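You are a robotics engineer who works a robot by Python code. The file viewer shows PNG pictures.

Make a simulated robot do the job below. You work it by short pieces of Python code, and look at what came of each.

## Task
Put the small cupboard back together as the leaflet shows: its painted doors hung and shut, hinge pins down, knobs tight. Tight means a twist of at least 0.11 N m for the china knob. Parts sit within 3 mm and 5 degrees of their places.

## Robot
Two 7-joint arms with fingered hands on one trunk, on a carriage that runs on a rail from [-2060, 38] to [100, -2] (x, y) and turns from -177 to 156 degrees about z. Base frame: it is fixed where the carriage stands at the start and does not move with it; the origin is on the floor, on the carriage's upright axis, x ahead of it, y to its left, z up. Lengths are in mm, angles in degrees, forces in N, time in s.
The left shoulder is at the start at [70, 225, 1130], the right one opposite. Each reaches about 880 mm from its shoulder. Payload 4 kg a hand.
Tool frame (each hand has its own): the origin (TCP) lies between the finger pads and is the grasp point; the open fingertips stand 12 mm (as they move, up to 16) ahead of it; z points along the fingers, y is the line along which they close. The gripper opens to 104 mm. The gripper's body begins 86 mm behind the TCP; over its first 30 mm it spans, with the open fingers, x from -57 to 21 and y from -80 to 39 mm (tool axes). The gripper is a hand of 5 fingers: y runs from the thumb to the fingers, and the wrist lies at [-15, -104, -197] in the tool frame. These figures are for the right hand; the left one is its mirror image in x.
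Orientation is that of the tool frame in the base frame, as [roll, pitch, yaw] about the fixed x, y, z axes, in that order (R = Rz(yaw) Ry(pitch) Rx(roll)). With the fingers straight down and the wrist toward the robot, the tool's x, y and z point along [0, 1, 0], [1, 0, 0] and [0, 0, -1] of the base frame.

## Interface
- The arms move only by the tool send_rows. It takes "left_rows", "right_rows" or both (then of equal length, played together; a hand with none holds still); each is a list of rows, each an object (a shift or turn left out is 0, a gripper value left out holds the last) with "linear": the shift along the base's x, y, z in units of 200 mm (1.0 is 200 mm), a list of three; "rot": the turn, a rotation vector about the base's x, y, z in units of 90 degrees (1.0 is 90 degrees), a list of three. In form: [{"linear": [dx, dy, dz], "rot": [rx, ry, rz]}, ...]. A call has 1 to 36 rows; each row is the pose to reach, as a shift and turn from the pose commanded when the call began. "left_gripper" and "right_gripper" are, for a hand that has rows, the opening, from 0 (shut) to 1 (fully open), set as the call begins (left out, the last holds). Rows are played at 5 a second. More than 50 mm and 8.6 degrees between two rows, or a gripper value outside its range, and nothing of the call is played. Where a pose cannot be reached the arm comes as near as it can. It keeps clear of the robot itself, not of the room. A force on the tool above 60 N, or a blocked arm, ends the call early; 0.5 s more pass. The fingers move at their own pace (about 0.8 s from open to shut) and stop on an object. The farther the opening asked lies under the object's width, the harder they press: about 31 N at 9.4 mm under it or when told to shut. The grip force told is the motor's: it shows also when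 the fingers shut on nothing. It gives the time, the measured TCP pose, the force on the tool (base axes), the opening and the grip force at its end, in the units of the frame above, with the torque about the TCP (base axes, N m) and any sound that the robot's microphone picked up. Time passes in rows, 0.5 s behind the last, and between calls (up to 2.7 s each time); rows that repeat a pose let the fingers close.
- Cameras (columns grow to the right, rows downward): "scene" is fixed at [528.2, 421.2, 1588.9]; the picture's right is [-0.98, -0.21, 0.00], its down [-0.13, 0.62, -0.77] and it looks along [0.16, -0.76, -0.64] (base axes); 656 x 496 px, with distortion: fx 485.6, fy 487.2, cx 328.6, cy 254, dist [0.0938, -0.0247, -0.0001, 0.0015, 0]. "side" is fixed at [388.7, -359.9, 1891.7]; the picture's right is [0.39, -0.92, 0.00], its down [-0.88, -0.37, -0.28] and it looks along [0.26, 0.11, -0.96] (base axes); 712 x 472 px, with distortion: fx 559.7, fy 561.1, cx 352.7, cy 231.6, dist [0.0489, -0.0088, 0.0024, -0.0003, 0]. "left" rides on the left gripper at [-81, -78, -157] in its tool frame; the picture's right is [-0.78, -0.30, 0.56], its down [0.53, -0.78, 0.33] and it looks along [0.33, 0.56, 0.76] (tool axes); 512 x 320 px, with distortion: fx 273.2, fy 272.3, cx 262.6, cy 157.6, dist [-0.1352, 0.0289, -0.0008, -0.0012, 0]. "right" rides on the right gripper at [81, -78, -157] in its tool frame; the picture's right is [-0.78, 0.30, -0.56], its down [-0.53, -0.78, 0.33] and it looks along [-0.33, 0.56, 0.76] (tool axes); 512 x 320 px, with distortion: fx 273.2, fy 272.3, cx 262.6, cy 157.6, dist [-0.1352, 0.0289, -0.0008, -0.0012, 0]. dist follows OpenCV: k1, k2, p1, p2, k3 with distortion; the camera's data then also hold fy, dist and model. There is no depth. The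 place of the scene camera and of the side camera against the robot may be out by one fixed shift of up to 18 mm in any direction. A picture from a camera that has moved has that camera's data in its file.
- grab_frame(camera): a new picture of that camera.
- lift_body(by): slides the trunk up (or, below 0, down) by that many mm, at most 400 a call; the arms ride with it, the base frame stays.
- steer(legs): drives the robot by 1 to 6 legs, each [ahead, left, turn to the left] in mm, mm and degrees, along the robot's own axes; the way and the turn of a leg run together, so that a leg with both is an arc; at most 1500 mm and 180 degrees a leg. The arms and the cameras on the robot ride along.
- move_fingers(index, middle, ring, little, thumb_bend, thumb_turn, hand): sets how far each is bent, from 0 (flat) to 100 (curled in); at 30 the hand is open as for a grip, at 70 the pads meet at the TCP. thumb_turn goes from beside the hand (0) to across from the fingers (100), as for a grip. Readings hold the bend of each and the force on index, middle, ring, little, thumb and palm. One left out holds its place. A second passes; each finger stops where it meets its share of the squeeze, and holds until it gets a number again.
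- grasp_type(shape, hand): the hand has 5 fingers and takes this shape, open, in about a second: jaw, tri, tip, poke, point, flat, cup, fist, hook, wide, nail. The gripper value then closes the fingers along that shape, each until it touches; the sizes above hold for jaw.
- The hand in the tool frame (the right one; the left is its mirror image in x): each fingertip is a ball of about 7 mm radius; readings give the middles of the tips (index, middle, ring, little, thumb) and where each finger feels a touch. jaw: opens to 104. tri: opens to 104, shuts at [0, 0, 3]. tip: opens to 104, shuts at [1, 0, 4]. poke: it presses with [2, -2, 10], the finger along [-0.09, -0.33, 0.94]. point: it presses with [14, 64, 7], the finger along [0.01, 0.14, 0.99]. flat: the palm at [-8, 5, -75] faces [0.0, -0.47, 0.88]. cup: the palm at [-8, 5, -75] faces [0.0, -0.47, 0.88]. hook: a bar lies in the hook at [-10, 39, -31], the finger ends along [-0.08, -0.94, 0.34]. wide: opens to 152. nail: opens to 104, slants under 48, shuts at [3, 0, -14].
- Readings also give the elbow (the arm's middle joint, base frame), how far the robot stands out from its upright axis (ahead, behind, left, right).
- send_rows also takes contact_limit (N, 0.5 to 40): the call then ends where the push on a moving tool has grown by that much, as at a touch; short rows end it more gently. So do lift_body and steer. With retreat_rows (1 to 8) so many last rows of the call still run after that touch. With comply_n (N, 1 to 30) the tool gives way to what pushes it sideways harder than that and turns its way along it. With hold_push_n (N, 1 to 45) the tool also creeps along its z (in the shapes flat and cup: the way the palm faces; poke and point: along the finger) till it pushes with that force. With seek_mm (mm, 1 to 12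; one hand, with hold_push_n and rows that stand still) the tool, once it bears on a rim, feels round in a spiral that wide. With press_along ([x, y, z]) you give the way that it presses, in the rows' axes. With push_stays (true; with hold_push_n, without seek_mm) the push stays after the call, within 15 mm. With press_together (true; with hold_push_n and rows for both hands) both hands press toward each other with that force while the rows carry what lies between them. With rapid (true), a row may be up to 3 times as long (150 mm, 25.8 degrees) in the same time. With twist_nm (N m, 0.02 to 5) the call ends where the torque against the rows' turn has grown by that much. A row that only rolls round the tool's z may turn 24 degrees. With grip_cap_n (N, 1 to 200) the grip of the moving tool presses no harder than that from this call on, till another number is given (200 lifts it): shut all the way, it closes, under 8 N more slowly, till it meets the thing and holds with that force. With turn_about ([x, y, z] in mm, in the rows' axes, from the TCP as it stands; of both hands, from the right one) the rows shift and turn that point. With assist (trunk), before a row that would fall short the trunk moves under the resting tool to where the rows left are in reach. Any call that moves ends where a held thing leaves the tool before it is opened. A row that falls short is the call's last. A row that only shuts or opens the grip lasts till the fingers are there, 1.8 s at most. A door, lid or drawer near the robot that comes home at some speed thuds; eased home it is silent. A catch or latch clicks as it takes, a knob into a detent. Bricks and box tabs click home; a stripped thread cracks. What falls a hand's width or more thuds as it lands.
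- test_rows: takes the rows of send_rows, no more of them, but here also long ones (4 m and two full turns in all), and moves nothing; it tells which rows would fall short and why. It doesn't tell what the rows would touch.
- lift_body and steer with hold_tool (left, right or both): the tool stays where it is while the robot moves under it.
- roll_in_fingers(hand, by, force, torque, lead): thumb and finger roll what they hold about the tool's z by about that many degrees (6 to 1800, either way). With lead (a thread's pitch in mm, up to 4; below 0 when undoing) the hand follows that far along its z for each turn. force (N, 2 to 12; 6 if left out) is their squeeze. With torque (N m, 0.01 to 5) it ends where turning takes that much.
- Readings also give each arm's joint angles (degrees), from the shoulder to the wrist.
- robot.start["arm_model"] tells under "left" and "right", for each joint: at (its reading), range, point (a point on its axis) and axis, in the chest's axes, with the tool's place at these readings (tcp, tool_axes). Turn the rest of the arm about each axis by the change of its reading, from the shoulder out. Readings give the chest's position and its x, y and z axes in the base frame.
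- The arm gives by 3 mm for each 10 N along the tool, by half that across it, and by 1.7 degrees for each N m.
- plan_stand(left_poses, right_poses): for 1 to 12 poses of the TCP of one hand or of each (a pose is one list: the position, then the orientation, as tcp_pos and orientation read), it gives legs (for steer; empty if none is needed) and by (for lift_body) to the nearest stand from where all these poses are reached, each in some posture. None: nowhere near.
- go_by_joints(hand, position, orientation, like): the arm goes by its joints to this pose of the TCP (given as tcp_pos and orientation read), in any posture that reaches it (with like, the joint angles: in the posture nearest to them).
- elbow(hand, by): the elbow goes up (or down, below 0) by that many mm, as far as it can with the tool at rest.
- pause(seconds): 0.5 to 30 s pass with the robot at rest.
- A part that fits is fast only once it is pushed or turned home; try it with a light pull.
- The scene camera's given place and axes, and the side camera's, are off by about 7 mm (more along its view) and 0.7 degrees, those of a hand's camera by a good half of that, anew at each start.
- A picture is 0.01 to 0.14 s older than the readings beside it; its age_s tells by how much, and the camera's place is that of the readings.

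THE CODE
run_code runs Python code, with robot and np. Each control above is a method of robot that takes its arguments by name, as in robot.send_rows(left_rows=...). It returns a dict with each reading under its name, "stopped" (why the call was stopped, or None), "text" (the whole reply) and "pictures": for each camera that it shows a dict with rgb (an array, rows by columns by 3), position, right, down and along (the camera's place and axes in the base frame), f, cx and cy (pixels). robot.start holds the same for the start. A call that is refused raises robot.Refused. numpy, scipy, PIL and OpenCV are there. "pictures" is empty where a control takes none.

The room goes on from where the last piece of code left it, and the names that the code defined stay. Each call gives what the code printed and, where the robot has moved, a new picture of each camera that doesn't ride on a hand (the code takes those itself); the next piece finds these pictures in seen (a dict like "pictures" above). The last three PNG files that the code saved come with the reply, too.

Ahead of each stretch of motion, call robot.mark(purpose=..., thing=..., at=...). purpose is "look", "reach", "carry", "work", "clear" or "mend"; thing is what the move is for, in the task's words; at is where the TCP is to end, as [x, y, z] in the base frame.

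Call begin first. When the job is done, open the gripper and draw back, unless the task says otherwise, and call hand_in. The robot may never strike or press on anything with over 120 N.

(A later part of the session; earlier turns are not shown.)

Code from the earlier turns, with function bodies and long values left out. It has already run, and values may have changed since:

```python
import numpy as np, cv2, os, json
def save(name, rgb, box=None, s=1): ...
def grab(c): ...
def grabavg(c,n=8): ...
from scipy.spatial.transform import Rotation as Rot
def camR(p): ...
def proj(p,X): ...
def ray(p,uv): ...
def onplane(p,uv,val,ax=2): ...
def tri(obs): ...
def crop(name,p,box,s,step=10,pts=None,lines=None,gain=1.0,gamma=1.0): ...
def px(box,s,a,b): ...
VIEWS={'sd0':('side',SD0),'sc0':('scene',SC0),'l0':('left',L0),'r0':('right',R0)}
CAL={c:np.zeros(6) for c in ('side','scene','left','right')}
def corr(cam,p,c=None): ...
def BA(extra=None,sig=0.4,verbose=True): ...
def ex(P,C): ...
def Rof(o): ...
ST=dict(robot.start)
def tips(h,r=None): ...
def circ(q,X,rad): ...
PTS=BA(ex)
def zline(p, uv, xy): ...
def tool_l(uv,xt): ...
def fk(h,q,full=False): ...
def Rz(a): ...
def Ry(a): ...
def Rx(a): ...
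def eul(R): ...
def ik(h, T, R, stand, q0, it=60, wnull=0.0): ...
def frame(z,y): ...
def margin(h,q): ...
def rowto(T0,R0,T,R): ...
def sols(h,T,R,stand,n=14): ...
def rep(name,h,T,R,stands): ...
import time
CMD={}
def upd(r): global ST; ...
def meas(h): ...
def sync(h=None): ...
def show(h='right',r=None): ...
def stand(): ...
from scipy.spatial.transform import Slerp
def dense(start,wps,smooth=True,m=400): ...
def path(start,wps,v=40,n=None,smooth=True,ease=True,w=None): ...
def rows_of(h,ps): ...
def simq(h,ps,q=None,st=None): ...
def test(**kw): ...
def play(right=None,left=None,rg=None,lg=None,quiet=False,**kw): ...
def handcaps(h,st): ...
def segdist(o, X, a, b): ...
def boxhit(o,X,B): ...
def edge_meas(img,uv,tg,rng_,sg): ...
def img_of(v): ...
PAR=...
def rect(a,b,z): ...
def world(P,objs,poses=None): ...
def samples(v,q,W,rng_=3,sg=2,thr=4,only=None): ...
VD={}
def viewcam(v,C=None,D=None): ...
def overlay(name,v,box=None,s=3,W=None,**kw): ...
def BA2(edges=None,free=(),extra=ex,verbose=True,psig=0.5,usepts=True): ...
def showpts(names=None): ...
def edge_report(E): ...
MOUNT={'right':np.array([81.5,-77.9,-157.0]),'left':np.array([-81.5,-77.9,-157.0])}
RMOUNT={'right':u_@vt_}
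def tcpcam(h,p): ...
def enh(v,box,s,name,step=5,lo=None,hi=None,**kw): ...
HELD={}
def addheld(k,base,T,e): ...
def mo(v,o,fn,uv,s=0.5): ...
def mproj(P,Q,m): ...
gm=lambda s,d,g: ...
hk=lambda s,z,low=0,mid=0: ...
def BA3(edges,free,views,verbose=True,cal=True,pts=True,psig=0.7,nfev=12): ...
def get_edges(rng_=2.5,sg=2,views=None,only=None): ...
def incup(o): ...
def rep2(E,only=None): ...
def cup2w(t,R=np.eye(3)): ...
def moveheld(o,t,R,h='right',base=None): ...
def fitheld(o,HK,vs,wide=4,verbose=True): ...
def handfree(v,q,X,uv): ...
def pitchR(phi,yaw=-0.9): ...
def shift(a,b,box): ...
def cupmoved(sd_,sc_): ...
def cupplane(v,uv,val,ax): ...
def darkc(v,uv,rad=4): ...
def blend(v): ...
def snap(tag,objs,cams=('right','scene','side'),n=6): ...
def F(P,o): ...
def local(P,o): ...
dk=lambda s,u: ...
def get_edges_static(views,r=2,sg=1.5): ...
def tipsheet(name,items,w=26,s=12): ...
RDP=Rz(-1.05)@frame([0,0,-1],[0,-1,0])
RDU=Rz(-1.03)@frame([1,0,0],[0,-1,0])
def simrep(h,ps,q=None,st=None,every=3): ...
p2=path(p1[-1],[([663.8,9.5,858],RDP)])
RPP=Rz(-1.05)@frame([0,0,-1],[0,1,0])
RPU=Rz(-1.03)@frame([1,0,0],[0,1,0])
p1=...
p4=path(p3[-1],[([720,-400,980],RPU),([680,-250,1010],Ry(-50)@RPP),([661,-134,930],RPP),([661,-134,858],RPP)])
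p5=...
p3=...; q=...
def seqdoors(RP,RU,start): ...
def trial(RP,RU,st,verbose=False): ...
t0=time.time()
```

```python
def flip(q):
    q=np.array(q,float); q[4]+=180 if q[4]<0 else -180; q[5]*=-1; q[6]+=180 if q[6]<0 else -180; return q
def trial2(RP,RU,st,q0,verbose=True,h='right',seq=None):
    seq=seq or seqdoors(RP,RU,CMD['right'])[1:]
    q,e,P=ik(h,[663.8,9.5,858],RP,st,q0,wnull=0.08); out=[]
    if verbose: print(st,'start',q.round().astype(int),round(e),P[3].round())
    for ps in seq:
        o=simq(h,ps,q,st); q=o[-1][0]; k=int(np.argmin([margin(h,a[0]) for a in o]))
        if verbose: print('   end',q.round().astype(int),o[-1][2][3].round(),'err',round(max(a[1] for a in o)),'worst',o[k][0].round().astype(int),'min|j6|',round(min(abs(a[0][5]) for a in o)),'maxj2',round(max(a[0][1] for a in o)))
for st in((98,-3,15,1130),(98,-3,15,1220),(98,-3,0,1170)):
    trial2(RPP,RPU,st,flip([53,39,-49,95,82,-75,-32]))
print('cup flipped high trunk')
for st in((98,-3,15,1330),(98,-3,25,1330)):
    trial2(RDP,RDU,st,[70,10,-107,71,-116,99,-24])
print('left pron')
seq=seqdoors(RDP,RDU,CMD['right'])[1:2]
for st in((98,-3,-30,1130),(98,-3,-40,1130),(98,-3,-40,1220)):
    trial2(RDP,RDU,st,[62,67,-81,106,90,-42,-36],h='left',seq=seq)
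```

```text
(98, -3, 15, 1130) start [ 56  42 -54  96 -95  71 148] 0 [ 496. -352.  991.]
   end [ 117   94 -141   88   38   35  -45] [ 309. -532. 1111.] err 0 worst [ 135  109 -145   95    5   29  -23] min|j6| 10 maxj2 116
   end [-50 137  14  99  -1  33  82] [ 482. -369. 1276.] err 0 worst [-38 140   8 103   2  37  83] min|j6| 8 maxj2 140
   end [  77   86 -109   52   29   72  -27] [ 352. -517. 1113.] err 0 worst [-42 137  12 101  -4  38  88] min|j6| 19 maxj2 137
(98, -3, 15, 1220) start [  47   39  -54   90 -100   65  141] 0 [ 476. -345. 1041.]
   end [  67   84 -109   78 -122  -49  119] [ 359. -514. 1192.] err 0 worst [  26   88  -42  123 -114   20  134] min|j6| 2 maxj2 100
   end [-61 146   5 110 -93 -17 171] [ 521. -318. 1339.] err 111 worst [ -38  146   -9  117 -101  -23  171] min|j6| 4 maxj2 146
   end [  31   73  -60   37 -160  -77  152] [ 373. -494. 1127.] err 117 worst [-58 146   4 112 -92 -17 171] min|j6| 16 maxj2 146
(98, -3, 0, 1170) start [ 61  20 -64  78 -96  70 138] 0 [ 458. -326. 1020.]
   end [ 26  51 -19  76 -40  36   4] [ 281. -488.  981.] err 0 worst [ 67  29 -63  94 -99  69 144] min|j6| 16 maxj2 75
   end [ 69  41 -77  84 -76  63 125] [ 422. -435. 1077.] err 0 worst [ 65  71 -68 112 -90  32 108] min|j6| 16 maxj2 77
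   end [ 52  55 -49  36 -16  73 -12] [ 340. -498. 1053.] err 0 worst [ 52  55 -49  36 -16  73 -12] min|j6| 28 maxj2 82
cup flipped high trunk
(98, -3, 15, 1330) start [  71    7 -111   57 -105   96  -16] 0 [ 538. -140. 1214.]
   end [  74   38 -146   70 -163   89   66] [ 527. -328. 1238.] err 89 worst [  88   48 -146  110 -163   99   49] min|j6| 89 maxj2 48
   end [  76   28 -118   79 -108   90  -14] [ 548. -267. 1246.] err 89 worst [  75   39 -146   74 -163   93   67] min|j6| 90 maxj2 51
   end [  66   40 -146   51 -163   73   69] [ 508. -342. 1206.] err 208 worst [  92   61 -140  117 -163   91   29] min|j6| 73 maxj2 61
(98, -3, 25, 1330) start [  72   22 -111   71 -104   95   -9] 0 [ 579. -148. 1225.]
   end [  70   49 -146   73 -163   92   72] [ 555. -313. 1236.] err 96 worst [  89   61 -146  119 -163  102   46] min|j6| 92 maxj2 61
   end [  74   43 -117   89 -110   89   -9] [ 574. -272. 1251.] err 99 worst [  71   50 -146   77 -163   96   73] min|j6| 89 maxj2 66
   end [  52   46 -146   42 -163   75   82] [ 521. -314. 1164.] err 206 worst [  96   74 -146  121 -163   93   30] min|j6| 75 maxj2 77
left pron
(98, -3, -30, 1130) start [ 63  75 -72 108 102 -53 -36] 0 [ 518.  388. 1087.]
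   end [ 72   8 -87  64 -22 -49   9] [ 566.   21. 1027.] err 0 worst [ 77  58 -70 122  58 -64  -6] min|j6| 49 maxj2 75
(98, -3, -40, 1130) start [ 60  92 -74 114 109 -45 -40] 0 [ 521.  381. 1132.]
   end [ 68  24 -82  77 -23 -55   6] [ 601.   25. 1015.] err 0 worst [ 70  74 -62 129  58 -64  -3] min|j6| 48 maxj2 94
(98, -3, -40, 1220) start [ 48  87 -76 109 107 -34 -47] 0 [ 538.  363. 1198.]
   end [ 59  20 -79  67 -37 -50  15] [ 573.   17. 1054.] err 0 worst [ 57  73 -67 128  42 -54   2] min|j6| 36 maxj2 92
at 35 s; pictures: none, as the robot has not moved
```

```python
def box(lo,hi,R=np.eye(3),t=np.zeros(3)): lo=np.array(lo,float); hi=np.array(hi,float); return (R,R@((lo+hi)/2)+t,np.abs(hi-lo)/2)
Rc,tc=F(PAR,'c'); U,V_,Wz=Rc.T
sd=viewcam('sd0'); sc=viewcam('sc0')
LT,res=tri([(sd,(463.5,34.7)),(sc,(182.5,181.3)),(viewcam('r1'),(337,60.3))]); print('leaflet top right',LT,res, PTS['LF_br'])
lb=PTS['LF_br']; d=LT-lb; ang=np.degrees(np.arctan2(d[2],d[0]))
ENV={'table':box((510,-752,700),(1055,800,822)),'board':box((519,-597,822),(1040,100,836)),'wallR':box((-500,-900,0),(1200,-758,2500)),'wallB':box((1060,-900,0),(1200,900,2500)),
 'cup':box((0,-126,0),(109,126,222.5),Rc,tc),'ledge':box((-42,-140,-20),(0,140,0),Rc,tc),
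 'leaflet':box((0,0,-5),(np.linalg.norm(d),440,2),Ry(-ang),lb),'block':box((557,-306,835),(709,-277,870.5)),'pins':box((567,-298,870),(700,-284,886)),
 'crest':box((668,-580,835),(735,-340,861)),'bat1':box((530,-398,835),(640,-384,852)),'bat2':box((530,-541,835),(640,-527,852)),'k1':box((634,-267,835),(660,-241,864)),'k2':box((519,-332,835),(545,-306,864)),
 'doorL':box((553,-45,835),(755,76,875)),'doorR':box((551,-200,835),(752,-80,875)),'tray':box((480,400,822),(1000,800,900))}
for s in(1,-1):
    for z in('hz1','hz2'): ENV[f'h{s}{z}']=box((-27.5,s*114.6-6,PAR[z]-33),(0,s*114.6+6,PAR[z]),Rc,tc)
def bdist(X,B):
    R,c,h=B; q=np.abs((X-c)@R)-h; return np.linalg.norm(np.maximum(q,0),axis=1)+np.minimum(q.max(1),0)
def handsph(h,tp):
    m=np.array([1 if h=='right' else -1,1,1]); S=[]
    def cap(n,a,b,r0,r1,k=5):
        for t in np.linspace(0,1,k): S.append((n,np.array(a,float)*(1-t)+np.array(b,float)*t,r0*(1-t)+r1*t))
    mcp=np.array([[10,20,-84],[-10,25,-86],[-28,20,-84],[-44,10,-80]])*m; tp=np.array(tp,float)
    for n,a,b,L1 in zip(('idx','mid','ring','lit'),mcp,tp[:4],(52,54,51,42)):
        d=b-a; L=np.linalg.norm(d); nrm=np.array([0,d[2],-d[1]])/L; mid=(a+b)/2+nrm*np.sqrt(max(L1**2-L*L/4,0))*0.8
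        cap(n,a,mid,10,9); cap(n,mid,b,9,7,6)
    tb=np.array([6,-36,-92])*m; cap('th',tb,(tb+tp[4])/2+[0,-3,0],17,11); cap('th',(tb+tp[4])/2+[0,-3,0],tp[4],10,7,6)
    for x in(3,-18,-40): cap('palm',np.array([x,16,-92])*m,np.array([x*0.5-8,-52,-128])*m,18,24)
    cap('cuff',np.array([-15,-66,-146])*m,np.array([-15,-104,-197])*m,38,56,3)
    cap('cam',np.array([85,-84,-165])*m,np.array([85,-84,-165])*m,24,24,1); cap('cam',np.array([85,-84,-165])*m,np.array([15,-76,-165])*m,10,10)
    return np.array([s[0] for s in S]),np.array([s[1] for s in S]),np.array([s[2] for s in S])
def clear(h,ps,tp=None,elb=None,skip=(),extra=None,lim=12):
    N,X,Rr=handsph(h,ST[h+'_fingertips'] if tp is None else tp); out={}
    if extra is not None: N=np.r_[N,['held']*len(extra)]; X=np.vstack([X,extra]); Rr=np.r_[Rr,np.zeros(len(extra))]
    for i,(T,R) in enumerate(ps):
        Xw=X@R.T+T; n=N; rr=Rr
        if elb is not None:
            W=T+R@np.array([-15 if h=='right' else 15,-104,-197]); Xw=np.vstack([Xw,W+(elb[i]-W)*np.linspace(0.15,1,7)[:,None]]); n=np.r_[N,['fore']*7]; rr=np.r_[Rr,[48,48,48,50,52,55,62]]
        for k,B in ENV.items():
            if k in skip: continue
            d=bdist(Xw,B)-rr; j=d.argmin()
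            if d[j]<lim and (k not in out or d[j]<out[k][0]): out[k]=(round(float(d[j]),1),str(n[j]),i)
    return out
def fkw(h,q,st=None):
    st=st or stand(); C=Rz(st[2]); o=np.array([st[0],st[1],st[3]]); T,R,P,A=fk(h,q,True); return C@T+o,C@R,P@C.T+o
RP=Rz(-1.05)@Ry(6)@frame([0,0,-1],[0,1,0]); print(RP.round(2))
PRE=np.array([646,9.9,945.])
q1,e,P=ik('right',PRE,RP,stand(),[56,42,-54,96,-95,71,148],wnull=0.05); print(q1.round(),e,P[3].round())
q0=np.array(ST['right_joint angles']); J=[fkw('right',q0+(q1-q0)*t) for t in np.linspace(0,1,21)]
for j in J[::2]: print(j[0].round(),j[1][:,2].round(2),j[2][3].round())
print(clear('right',[(j[0],j[1]) for j in J],elb=[j[2][3] for j in J],lim=40))
```

```text
leaflet top right [ 985.68395971 -317.85650928 1100.45675967] [array([0.2, 1. ]), array([-0.5, -0.5]), array([-0.4, -0.4])] [ 834.10487556 -314.61182744  843.35285857]
[[-0.99  0.02 -0.1 ]
 [ 0.02  1.    0.  ]
 [ 0.1   0.   -0.99]]
[ 69.  43. -59.  96. -83.  77. 155.] 2.3546733127512184e-07 [ 516. -355. 1048.]
[ 734. -452.  978.] [ 0.77 -0.02 -0.64] [ 249. -404.  856.]
[ 781. -407. 1028.] [ 0.88  0.04 -0.47] [ 288. -396.  857.]
[ 809. -345. 1088.] [ 0.95  0.15 -0.26] [ 325. -389.  864.]
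[ 814. -264. 1147.] [ 0.94  0.33 -0.06] [ 360. -381.  875.]
[ 794. -172. 1191.] [0.83 0.55 0.09] [ 393. -374.  890.]
[ 754.  -77. 1207.] [0.62 0.78 0.09] [ 423. -368.  910.]
[ 706.    4. 1189.] [ 0.36  0.93 -0.06] [ 449. -363.  933.]
[ 662.   59. 1138.] [ 0.13  0.93 -0.35] [ 472. -359.  959.]
[ 635.   79. 1068.] [-0.02  0.74 -0.67] [ 491. -356.  987.]
[630.  61. 998.] [-0.08  0.4  -0.91] [ 505. -355. 1017.]
[646.  10. 945.] [-0.1   0.   -0.99] [ 516. -355. 1048.]
{'cup': (-2.0, 'th', 4), 'h1hz1': (25.3, 'th', 3)}
at 35 s; pictures: none, as the robot has not moved
```

```python
def jcheck(q0,q1,h='right',tp=None,lim=90):
    J=[fkw(h,q0+(q1-q0)*t) for t in np.linspace(0,1,25)]; P=np.array([j[0] for j in J]); a,b=P[0],P[-1]; d=(b-a)/np.linalg.norm(b-a)
    t=np.clip((P-a)@d,0,np.linalg.norm(b-a)); dev=np.linalg.norm(P-a-t[:,None]*d,axis=1).max()
    return round(dev),round(P[:,2].min()),clear(h,[(j[0],j[1]) for j in J],tp=tp,elb=[j[2][3] for j in J],lim=lim,skip=('table','board','bat1','bat2','k1','k2','block','ledge'))
TPW=[[6,68,-3],[-11,68,-1],[-28,69,-5],[-43,65,-25],[0,-69,-3]]
for T,R in(([680,-330,1010],pitchR(55)),([690,-250,1010],pitchR(65)),([700,-180,1020],pitchR(70,10)),([700,-120,1010],pitchR(70,25)),([680,-100,1000],Rz(20)@Rx(20)@pitchR(65))):
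    ps=path(CMD['right'],[([700,-400,990],pitchR(52)),(T,R)]); o=simq('right',ps); qa=o[-1][0]
    for qq in([56,42,-54,96,-95,71,148],[40,25,-25,96,-125,85,160]):
        q1,e,P=ik('right',[646,9.9,965],RP,stand(),qq,wnull=0.0)
        print(T,qa.round().astype(int),q1.round().astype(int),jcheck(qa,q1,tp=TPW))
```

```text
[680, -330, 1010] [ -6  17  39 135  30 -47  -3] [ 66  40 -50  96 -86  83 157] (283, 965, {'cup': (77.4, 'mid', 1), 'pins': (46.2, 'fore', 17), 'h1hz1': (66.5, 'mid', 0), 'doorR': (77.0, 'fore', 13), 'doorL': (82.9, 'mid', 24)})
[680, -330, 1010] [ -6  17  39 135  30 -47  -3] [  52   24  -23   96 -104  104  155] (257, 965, {'cup': (80.7, 'mid', 1), 'pins': (28.4, 'fore', 23), 'h1hz1': (66.5, 'mid', 0), 'doorR': (44.8, 'fore', 20), 'doorL': (82.9, 'mid', 24)})
[690, -250, 1010] [ -4   3  26 136  17 -32  -8] [ 66  40 -50  96 -86  83 157] (278, 965, {'pins': (35.0, 'fore', 17), 'doorR': (48.3, 'fore', 13), 'doorL': (82.9, 'mid', 24)})
[690, -250, 1010] [ -4   3  26 136  17 -32  -8] [  52   24  -23   96 -104  104  155] (252, 965, {'pins': (28.5, 'fore', 23), 'doorR': (33.4, 'fore', 19), 'doorL': (82.9, 'mid', 24)})
[700, -180, 1020] [ -3   6  18 133  25 -25 -13] [ 66  40 -50  96 -86  83 157] (262, 965, {'pins': (36.2, 'fore', 17), 'doorR': (46.6, 'fore', 13), 'doorL': (82.9, 'mid', 24)})
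[700, -180, 1020] [ -3   6  18 133  25 -25 -13] [  52   24  -23   96 -104  104  155] (239, 965, {'pins': (28.5, 'fore', 23), 'doorR': (33.2, 'fore', 16), 'doorL': (82.9, 'mid', 24)})
[700, -120, 1010] [ -3  16  11 129  43 -21 -18] [ 66  40 -50  96 -86  83 157] (236, 965, {'pins': (43.4, 'fore', 17), 'doorR': (49.2, 'fore', 11), 'doorL': (82.9, 'mid', 24)})
[700, -120, 1010] [ -3  16  11 129  43 -21 -18] [  52   24  -23   96 -104  104  155] (223, 965, {'pins': (28.4, 'fore', 23), 'doorR': (36.5, 'fore', 16), 'doorL': (82.4, 'th', 23)})
[680, -100, 1000] [ -3  -3  11 135  22 -32   1] [ 66  40 -50  96 -86  83 157] (275, 965, {'doorL': (74.6, 'th', 0), 'doorR': (39.7, 'fore', 13), 'pins': (32.5, 'fore', 17)})
[680, -100, 1000] [ -3  -3  11 135  22 -32   1] [  52   24  -23   96 -104  104  155] (252, 965, {'doorL': (74.6, 'th', 0), 'doorR': (28.8, 'fore', 19), 'pins': (28.5, 'fore', 23)})
at 35 s; pictures: none, as the robot has not moved
```

```python
def Rhand(axis,back):
    # tool frame with the hand's (joint 7) axis along 'axis' and the back of the hand toward 'back'
    a=np.array(axis,float); a/=np.linalg.norm(a); b=np.array(back,float); b-=a*(a@b); b/=np.linalg.norm(b)
    y=0.6018*a+0.7986*b; z=0.7986*a-0.6018*b; return np.c_[np.cross(y,z),y,z]
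def dirv(az,el): az,el=np.radians([az,el]); return np.array([np.cos(el)*np.cos(az),np.cos(el)*np.sin(az),np.sin(el)])
WOFF=np.array([-15,-104.5,-197.2])
def wp(W,az,el): R=Rhand(dirv(az,el),[0,0,1]); return (np.array(W,float)-R@WOFF,R)
print('wrist now',CMD['right'][0]+CMD['right'][1]@WOFF)
def cand(az,el,W=(520,-300,1010),d=(1,0.8)):
    W=np.array(W,float)
    wps=[([705,-415,990],pitchR(54)),wp(W+[-10,-40,10],az-14*d[0],el-14*d[1]),wp(W+[10,35,10],az+14*d[0],el+10*d[1]),wp([600,-180,1085],az+55,el-22),([646,9.9,945],RP)]
    return path(CMD['right'],wps,v=48,w=8.3)
for az,el in((20,20),(25,25),(30,25),(30,30)):
    ps=cand(az,el); o=simq('right',ps); k=int(np.argmin([abs(a[0][5]) for a in o])); P=o[k][2]; f=P[5]-P[4]; f/=np.linalg.norm(f)
    print(az,el,len(ps),'min j6',o[k][0].round().astype(int),'forearm az/el',np.degrees([np.arctan2(f[1],f[0]),np.arcsin(f[2])]).round(),'end',o[-1][0].round().astype(int),round(max(a[1] for a in o)))
```

```text
wrist now [ 518.06431327 -461.62467129 1024.70607232]
20 20 23 min j6 [  0  38   8 127  65  -6 -18] forearm az/el [34. 33.] end [ 64  41 -51  96  93 -81 -24] 0
25 25 24 min j6 [ 18  63 -21 127  72   6  -6] forearm az/el [58. 14.] end [ 126   34 -143   96  -18   38  120] 0
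30 25 24 min j6 [ -6  41  15 128  78  -5 -26] forearm az/el [31. 31.] end [ 123   37 -136   96  -28   40  127] 0
30 30 25 min j6 [ -9  46  14 128  78   5 -23] forearm az/el [35. 26.] end [ 121   39 -134   96  -32   41  129] 0
at 35 s; pictures: none, as the robot has not moved
```

```python
def probe(ps,angs=(60,-60)):
    T,R=ps[-1]; ax=R@np.array([0,0.6018,0.7986]); W=T+R@WOFF; out=[]
    for a in angs:
        ex_=[]
        for f in np.linspace(0,1,5)[1:]:
            D=Rot.from_rotvec(ax*np.radians(a*f*1.5)).as_matrix(); ex_.append((W+D@(T-W),D@R))
        t=robot.test_rows(right_rows=rows_of('right',ps+ex_))['text'].split('\n')[0]; out.append(t[:170])
    return out
for az,el in((20,20),(25,25),(30,25),(30,30),(35,30),(25,35)):
    ps=cand(az,el); print(az,el,len(ps),probe(ps,(60,)))
```

```text
20 20 23 ['every row is in reach']
25 25 24 ['every row is in reach']
30 25 24 ['every row is in reach']
30 30 25 ['every row is in reach']
35 30 25 ['every row is in reach']
25 35 25 ['every row is in reach']
at 35 s; pictures: scene, side
```

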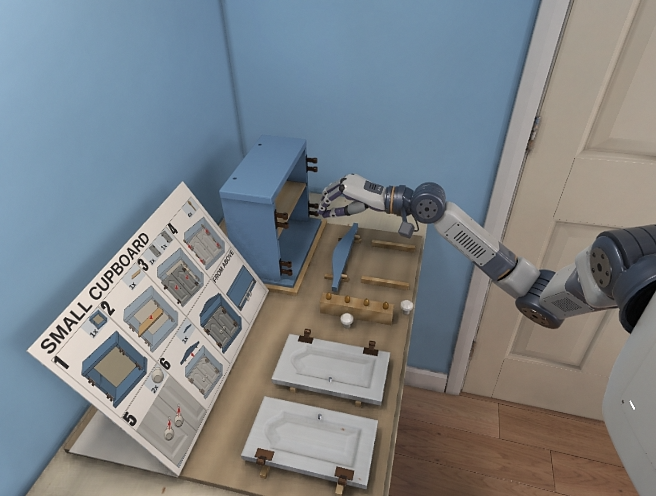

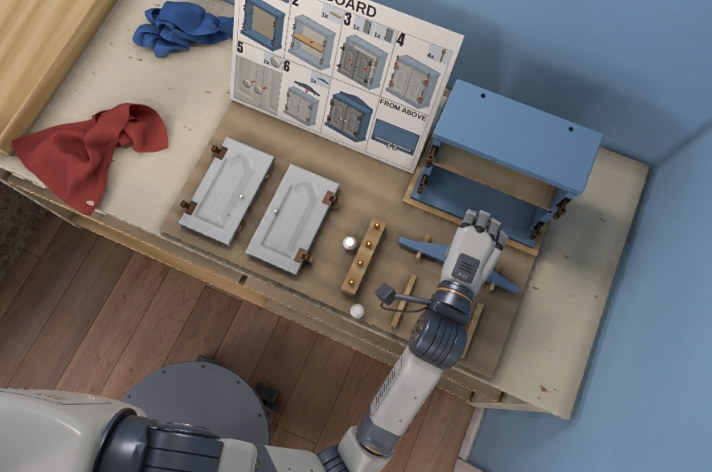

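```python
for az,el in((20,20),(25,25),(30,30),(35,30),(25,35),(40,20),(45,30)):
    ps=cand(az,el); print(az,el,len(ps),probe(ps,(125,-135)))
```

```text
20 20 23 ['every row is in reach', 'right hand would fall short: row 26 (row 26: joint 6, 7 at its end (1 is at the shoulder); short by 2.0 mm and 6.0 degrees; another posture of the arm reaches the last po']
25 25 24 ['every row is in reach', 'every row is in reach']
30 30 25 ['every row is in reach', 'every row is in reach']
35 30 25 ['every row is in reach', 'every row is in reach']
25 35 25 ['every row is in reach', 'every row is in reach']
40 20 24 ['every row is in reach', 'every row is in reach']
45 30 26 ['every row is in reach', 'every row is in reach']
at 35 s; pictures: scene, side
```

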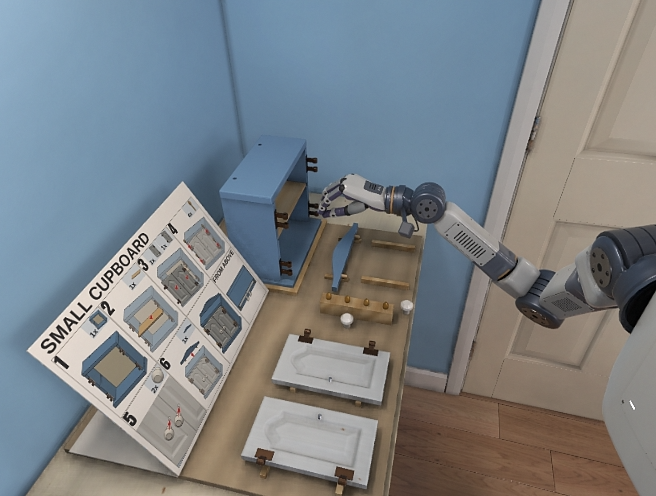

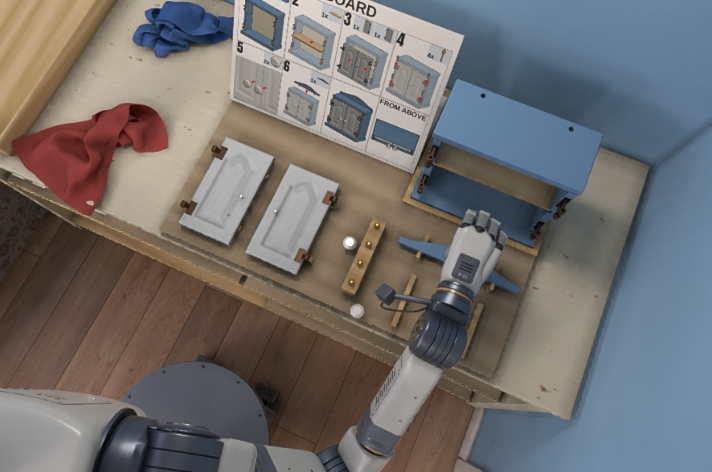

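```python
RU=Rz(-1.03)@Ry(6)@frame([1,0,0],[0,1,0])
def tw(wps,h='right'):
    t=robot.test_rows(**{h+'_rows':rows_of(h,[(np.array(T,float),R) for T,R in wps])})['text'].split('\n')[0]; return t
def carryL(mid=(700,-200,1000),a=-45): return [([646,9.9,858],RP),([648,5,920],RP),(mid,Ry(a)@RP),([735,-400,960],RU),([800,-402,946],RU)]
def carryR(mid=(700,-330,990),a=-45): return [([740,-402,955],RU),(mid,Ry(a)@RP),([641,-134,920],RP),([641,-134,858],RP),([641,-134,920],RP),(mid,Ry(a)@RP),([725,-522,960],Rz(11)@RU),([790,-511,950],Rz(11)@RU)]
direct=[([705,-415,990],pitchR(54)),([680,-250,1010],Slerp([0,1],Rot.from_matrix([pitchR(54),RP]))(0.4).as_matrix()),([650,-30,975],RP),([646,9.9,930],RP)]
print('direct',tw(direct+carryL()+carryR()))
for mid,a in(((740,-250,1020),-70),((740,-330,960),-30),((740,-150,980),-80)):
    print(mid,a,tw(direct+carryL(mid,a)+carryR()))
for az,el in((25,25),(30,30),(35,30),(25,35),(45,30)):
    ps=cand(az,el); print(az,el,tw(ps[1:-1:2]+[ps[-1]]+carryL()+carryR()))
```

```text
direct every row is in reach
(740, -250, 1020) -70 every row is in reach
(740, -330, 960) -30 every row is in reach
(740, -150, 980) -80 every row is in reach
25 25 every row is in reach
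30 30 every row is in reach
35 30 every row is in reach
25 35 every row is in reach
45 30 every row is in reach
at 35 s; pictures: scene, side
```

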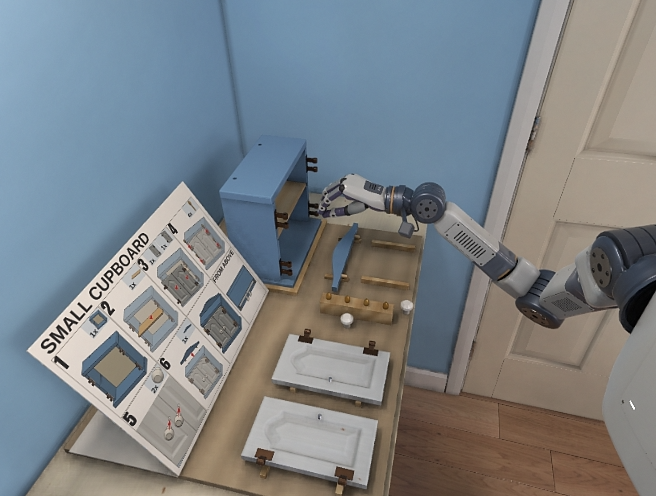

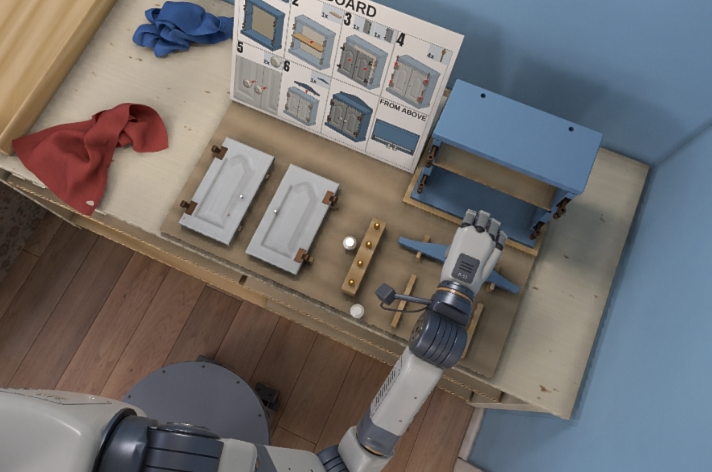

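```python
robot.mark(purpose='reach',thing='left door',at=[643,10,858])
ps=path(CMD['right'],[([705,-405,995],pitchR(48)),([675,-230,1015],Slerp([0,1],Rot.from_matrix([pitchR(48),RP]))(0.45).as_matrix()),([648,-25,985],RP),([643,9.9,950],RP)],v=47,w=8.2)
o=simq('right',ps); print(len(ps),o[-1][0].round(),o[-1][2][3].round(),clear('right',ps,tp=TPW,elb=[a[2][3] for a in o],lim=60)); test(right=ps)
r=play(right=ps,rg=0.83)
vs=snap(13,'clrk',cams=('right',))
overlay('a.png','r13',step=20)
```

```text
17 [ 61.  38. -45.  97.  90. -86. -23.] [ 512. -334. 1008.] {'cup': (37.7, 'mid', 0), 'h1hz1': (39.7, 'ring', 3)}
every row is in reach
right fingertips at the last pose, as now bent (base frame): [[637.0, 21.0, 946.0], [654.0, 15.0, 944.0], [671.0, 14.0, 946.0], [687.0, 17.0, 957.0], [643.0, 7.0, 945.0]]
right t 39.5 stopped: None | tcp [642.9  13.1 949.1] err [-0.1  3.2 -0.9] [-0.1  0.1 -0.2] | F [-0.9, -0.3, 0.3] M [0.0, 0.0, 0.01] | w 126.8 0.1 [0.1, 0.1, 0.0, 0.1, 0.0, 0.0] 
    q [56.5, 34.5, -37.8, 97.6, 85.4, -90.9, -22.9] elbow [509.2, -315.7, 982.1] chest z 1130.6
   * right joints allow a turn about the tool's z of : [210.0, -140.0]
at 39 s; pictures: scene, side, a.png
```

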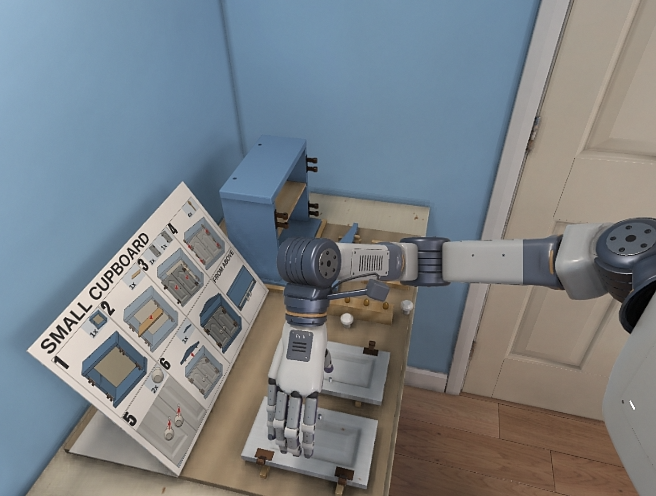

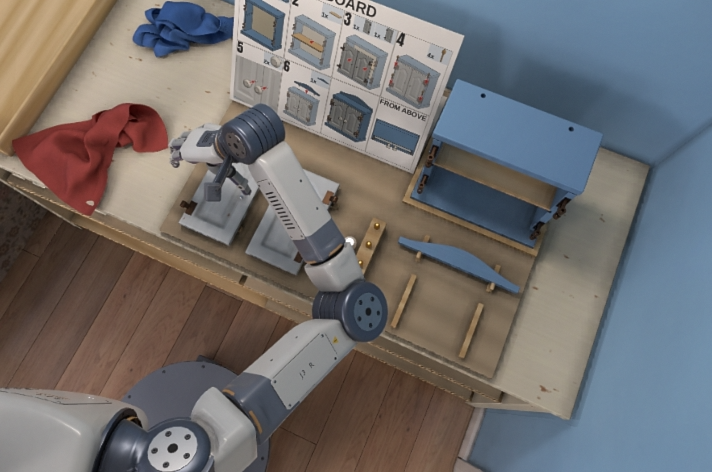

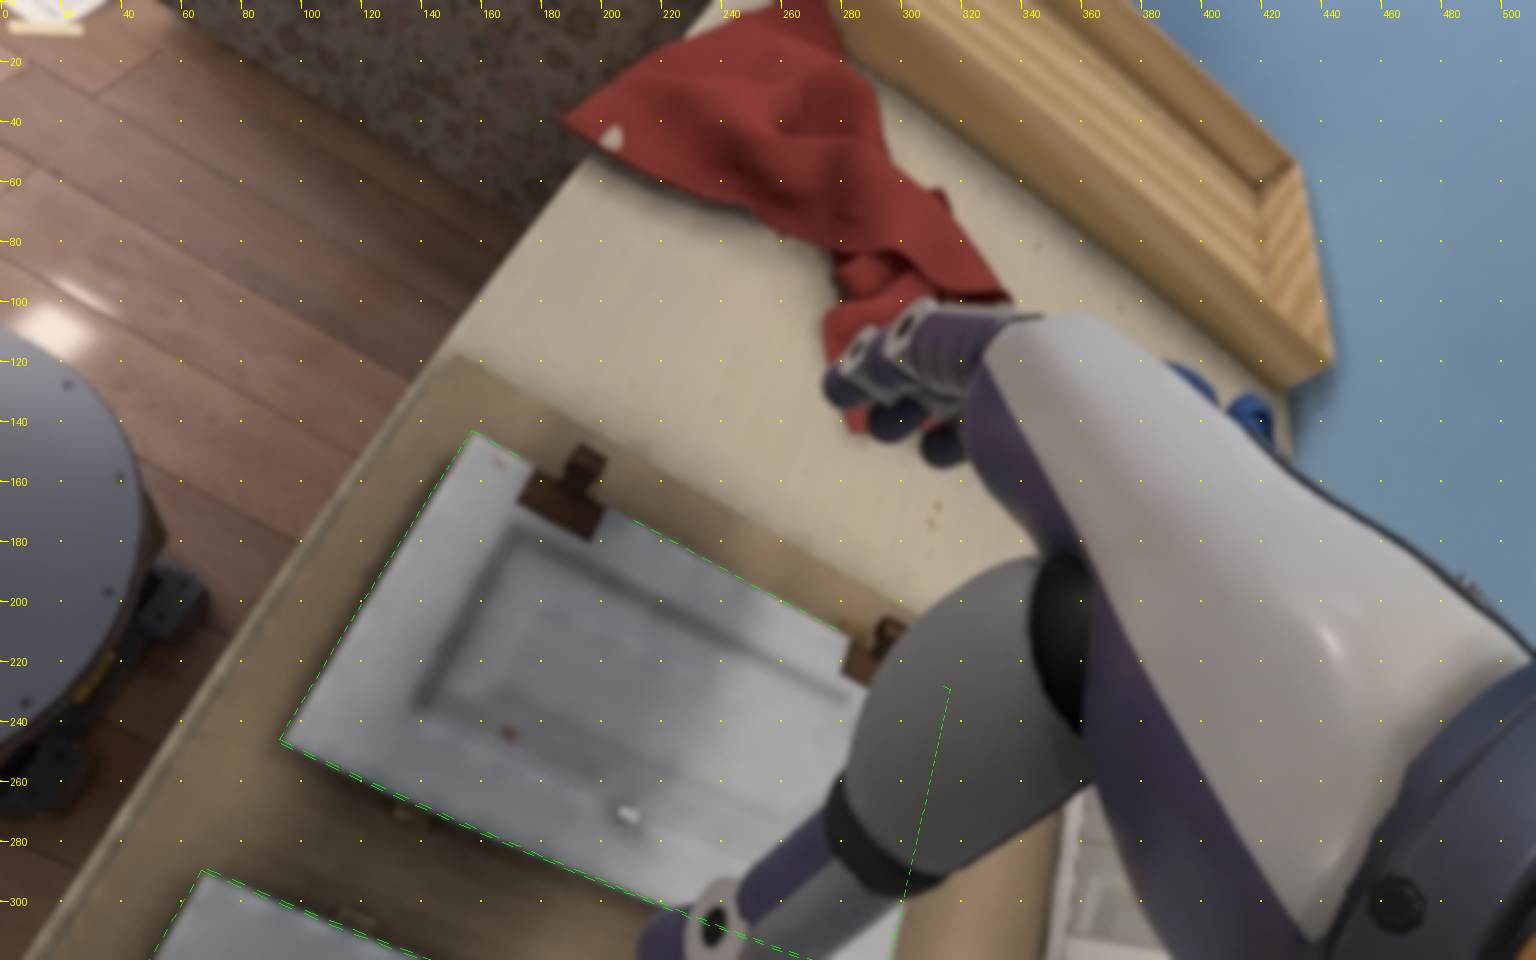

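```python
def locate(v,only,h='right'):
    for it in range(3):
        E=get_edges(4 if it==0 else 2,3 if it==0 else 1.5,[v],only=only); BA3(E,[],[v],cal=False,pts=False,verbose=False)
    q=viewcam(v); p=VIEWS[v][1]; c=CAL[h]
    R2=Rot.from_rotvec(np.radians(c[3:])).as_matrix().T@camR(q); pos=q['position']-c[:3]@R2
    R=R2.T@RMOUNT[h]; T=pos-R@MOUNT[h]
    print('located',T.round(2),'cmd',np.round(CMD[h][0],2),'read',ST[h+'_tcp_pos'],'rot vs cmd',np.degrees(Rot.from_matrix(R@CMD[h][1].T).as_rotvec()).round(2),'VD',VD[v].round(2)); return T,R
Tt_,Rt_=locate('r13','lrk')
def cyl(q,c,ax,r,L):
    ax=np.array(ax,float); a=np.cross(ax,[0.31,0.57,0.76]); a/=np.linalg.norm(a); b=np.cross(ax,a); t=np.linspace(0,2*np.pi,25); ring=r*(np.outer(np.cos(t),a)+np.outer(np.sin(t),b))
    d=c-q['position']; s=np.cross(ax,d); s/=np.linalg.norm(s)
    return [proj(q,c+ring+ax*L/2),proj(q,c+ring-ax*L/2),proj(q,[c+s*r+ax*L/2,c+s*r-ax*L/2]),proj(q,[c-s*r+ax*L/2,c-s*r-ax*L/2])]
def doork(v,o,r=5.5,L=11):
    R,t=F(PAR,o); s=1 if HELD.get(o,o)=='l' else -1; q=viewcam(v)
    return sum([cyl(q,t+R@[PAR[u],s*PAR['dkv'],PAR['dkz']],R[:,0],r,L) for u in('du1','du2')],[])
def cupk(v,o='c',r=5.5,L=10):
    R,t=F(PAR,o); q=viewcam(v)
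    return sum([cyl(q,t+R@[PAR['hu'],s*PAR['hv'],PAR[z]-k*PAR['kp']-L/2],R[:,2],r,L) for s in(1,-1) for z in('hz1','hz2') for k in(0,1)],[])
enh('r13',(165,135,215,190),20,'a.png',lo=10,hi=170,lines=doork('r13','l')); enh('r7',(110,0,190,85),12,'b.png',lo=10,hi=170,lines=cupk('r7','Y')); enh('r10',(0,160,80,250),11,'c.png',lo=10,hi=170,lines=cupk('r10','Y'))
```

```text
located [641.64  13.61 949.52] cmd [643.    9.9 950. ] read [642.9, 13.1, 949.1] rot vs cmd [-0.15  0.02 -0.19] VD [-0.13 -0.62 -0.59 -0.01  0.06  0.  ]
at 39 s; pictures: a.png, b.png, c.png
```

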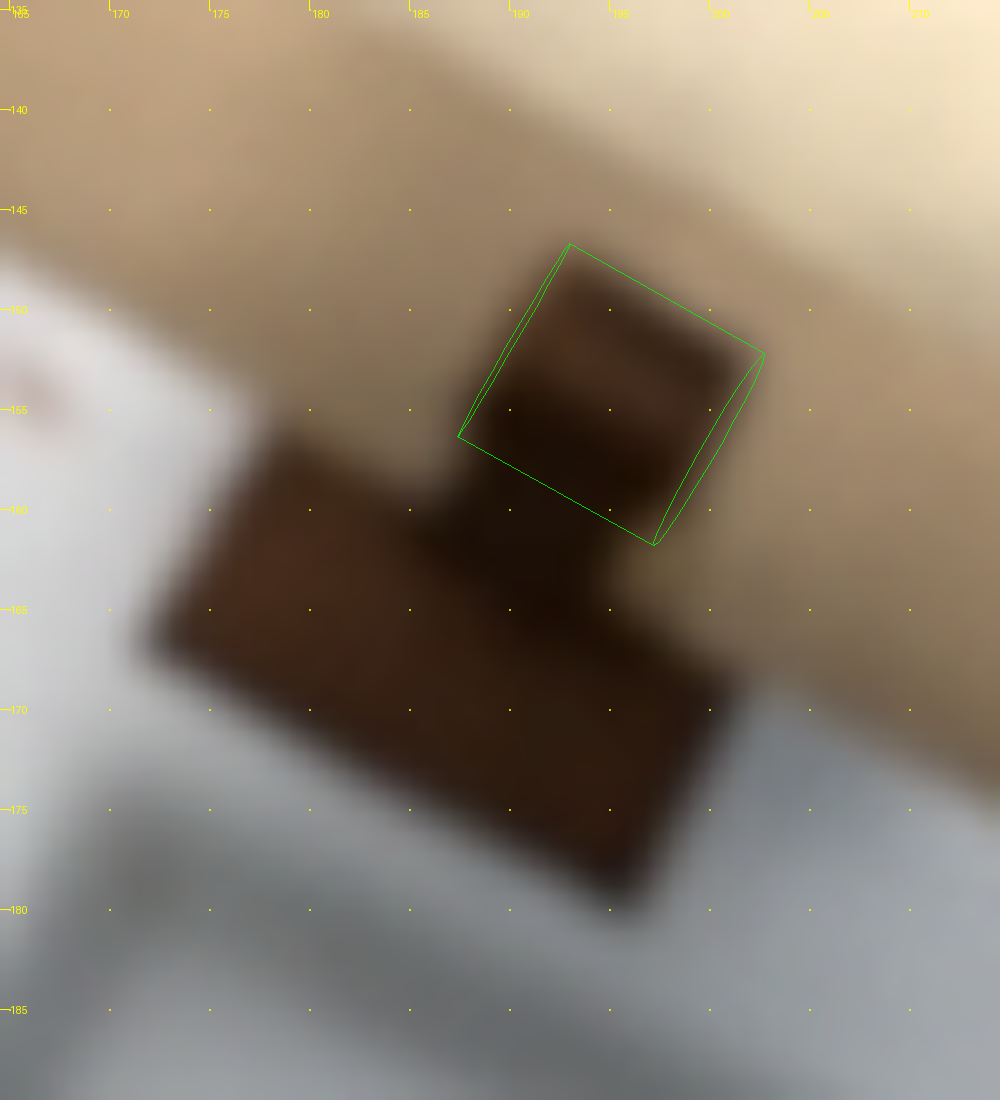

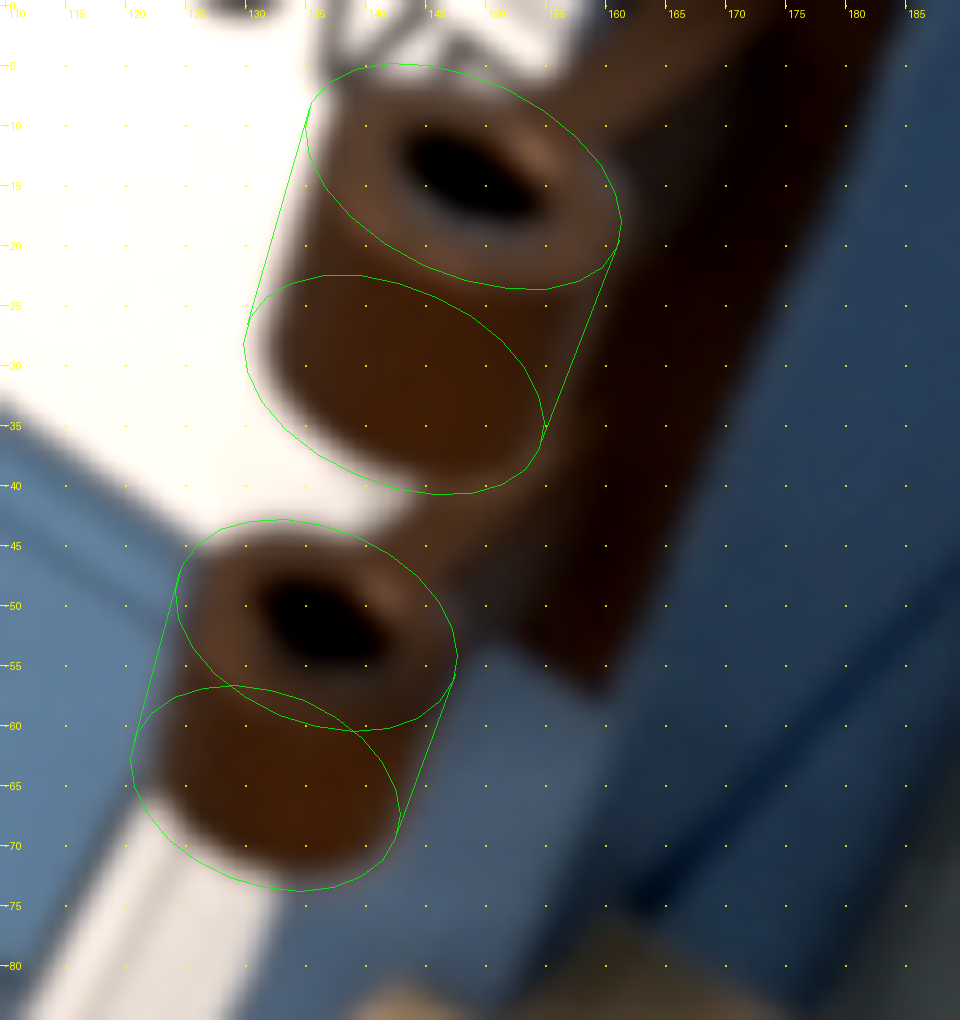

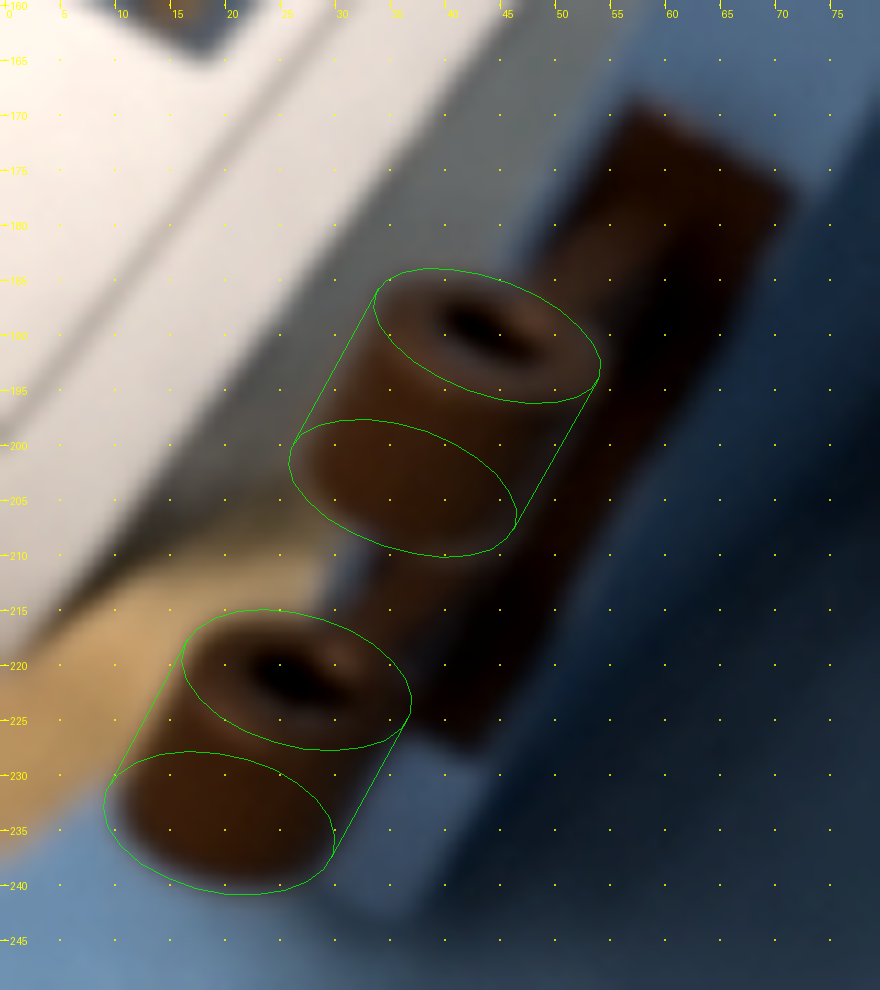

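```python
CMD['right']=((Tt_+np.array(ST['right_tcp_pos']))/2,Rt_)
RG=Rz(-1.07)@Ry(4)@frame([0,0,-1],[0,1,0])@Rx(-3)
robot.mark(purpose='reach',thing='left door',at=[643,10,856.4])
ps=path(CMD['right'],[([642.8,9.9,885],RG),([642.8,9.9,856.4],RG)],v=26)
r=play(right=ps)
vs=snap(14,'clrk',cams=('right',)); Tt_,Rt_=locate('r14','lrk'); print(tips('right').round(1))
overlay('a.png','r14',step=20)
```

```text
right t 41.0 stopped: None | tcp [643.6   6.9 857.2] err [ 0.8 -3.   0.8] [ 0.2 -0.2  0.2] | F [-0.1, -0.2, -0.3] M [0.01, -0.01, 0.01] | w 126.8 0.2 [0.1, 0.0, 0.1, 0.0, 0.1, 0.0] 
    q [44.2, 37.0, -37.8, 98.0, 81.1, -79.8, -32.7] elbow [467.4, -337.7, 939.8] chest z 1130.6
   * right joints allow a turn about the tool's z of : [180.0, -150.0]
located [643.27   7.15 856.51] cmd [642.8   9.9 856.4] read [643.6, 6.9, 857.2] rot vs cmd [ 0.24 -0.31  0.17] VD [-0.3  -0.49  0.04 -0.08 -0.05  0.01]
[[638.8  74.9 866. ]
 [656.3  76.3 863.7]
 [673.6  76.8 864.4]
 [689.6  72.  885.2]
 [642.4 -62.9 858. ]]
at 41 s; pictures: scene, side, a.png
```

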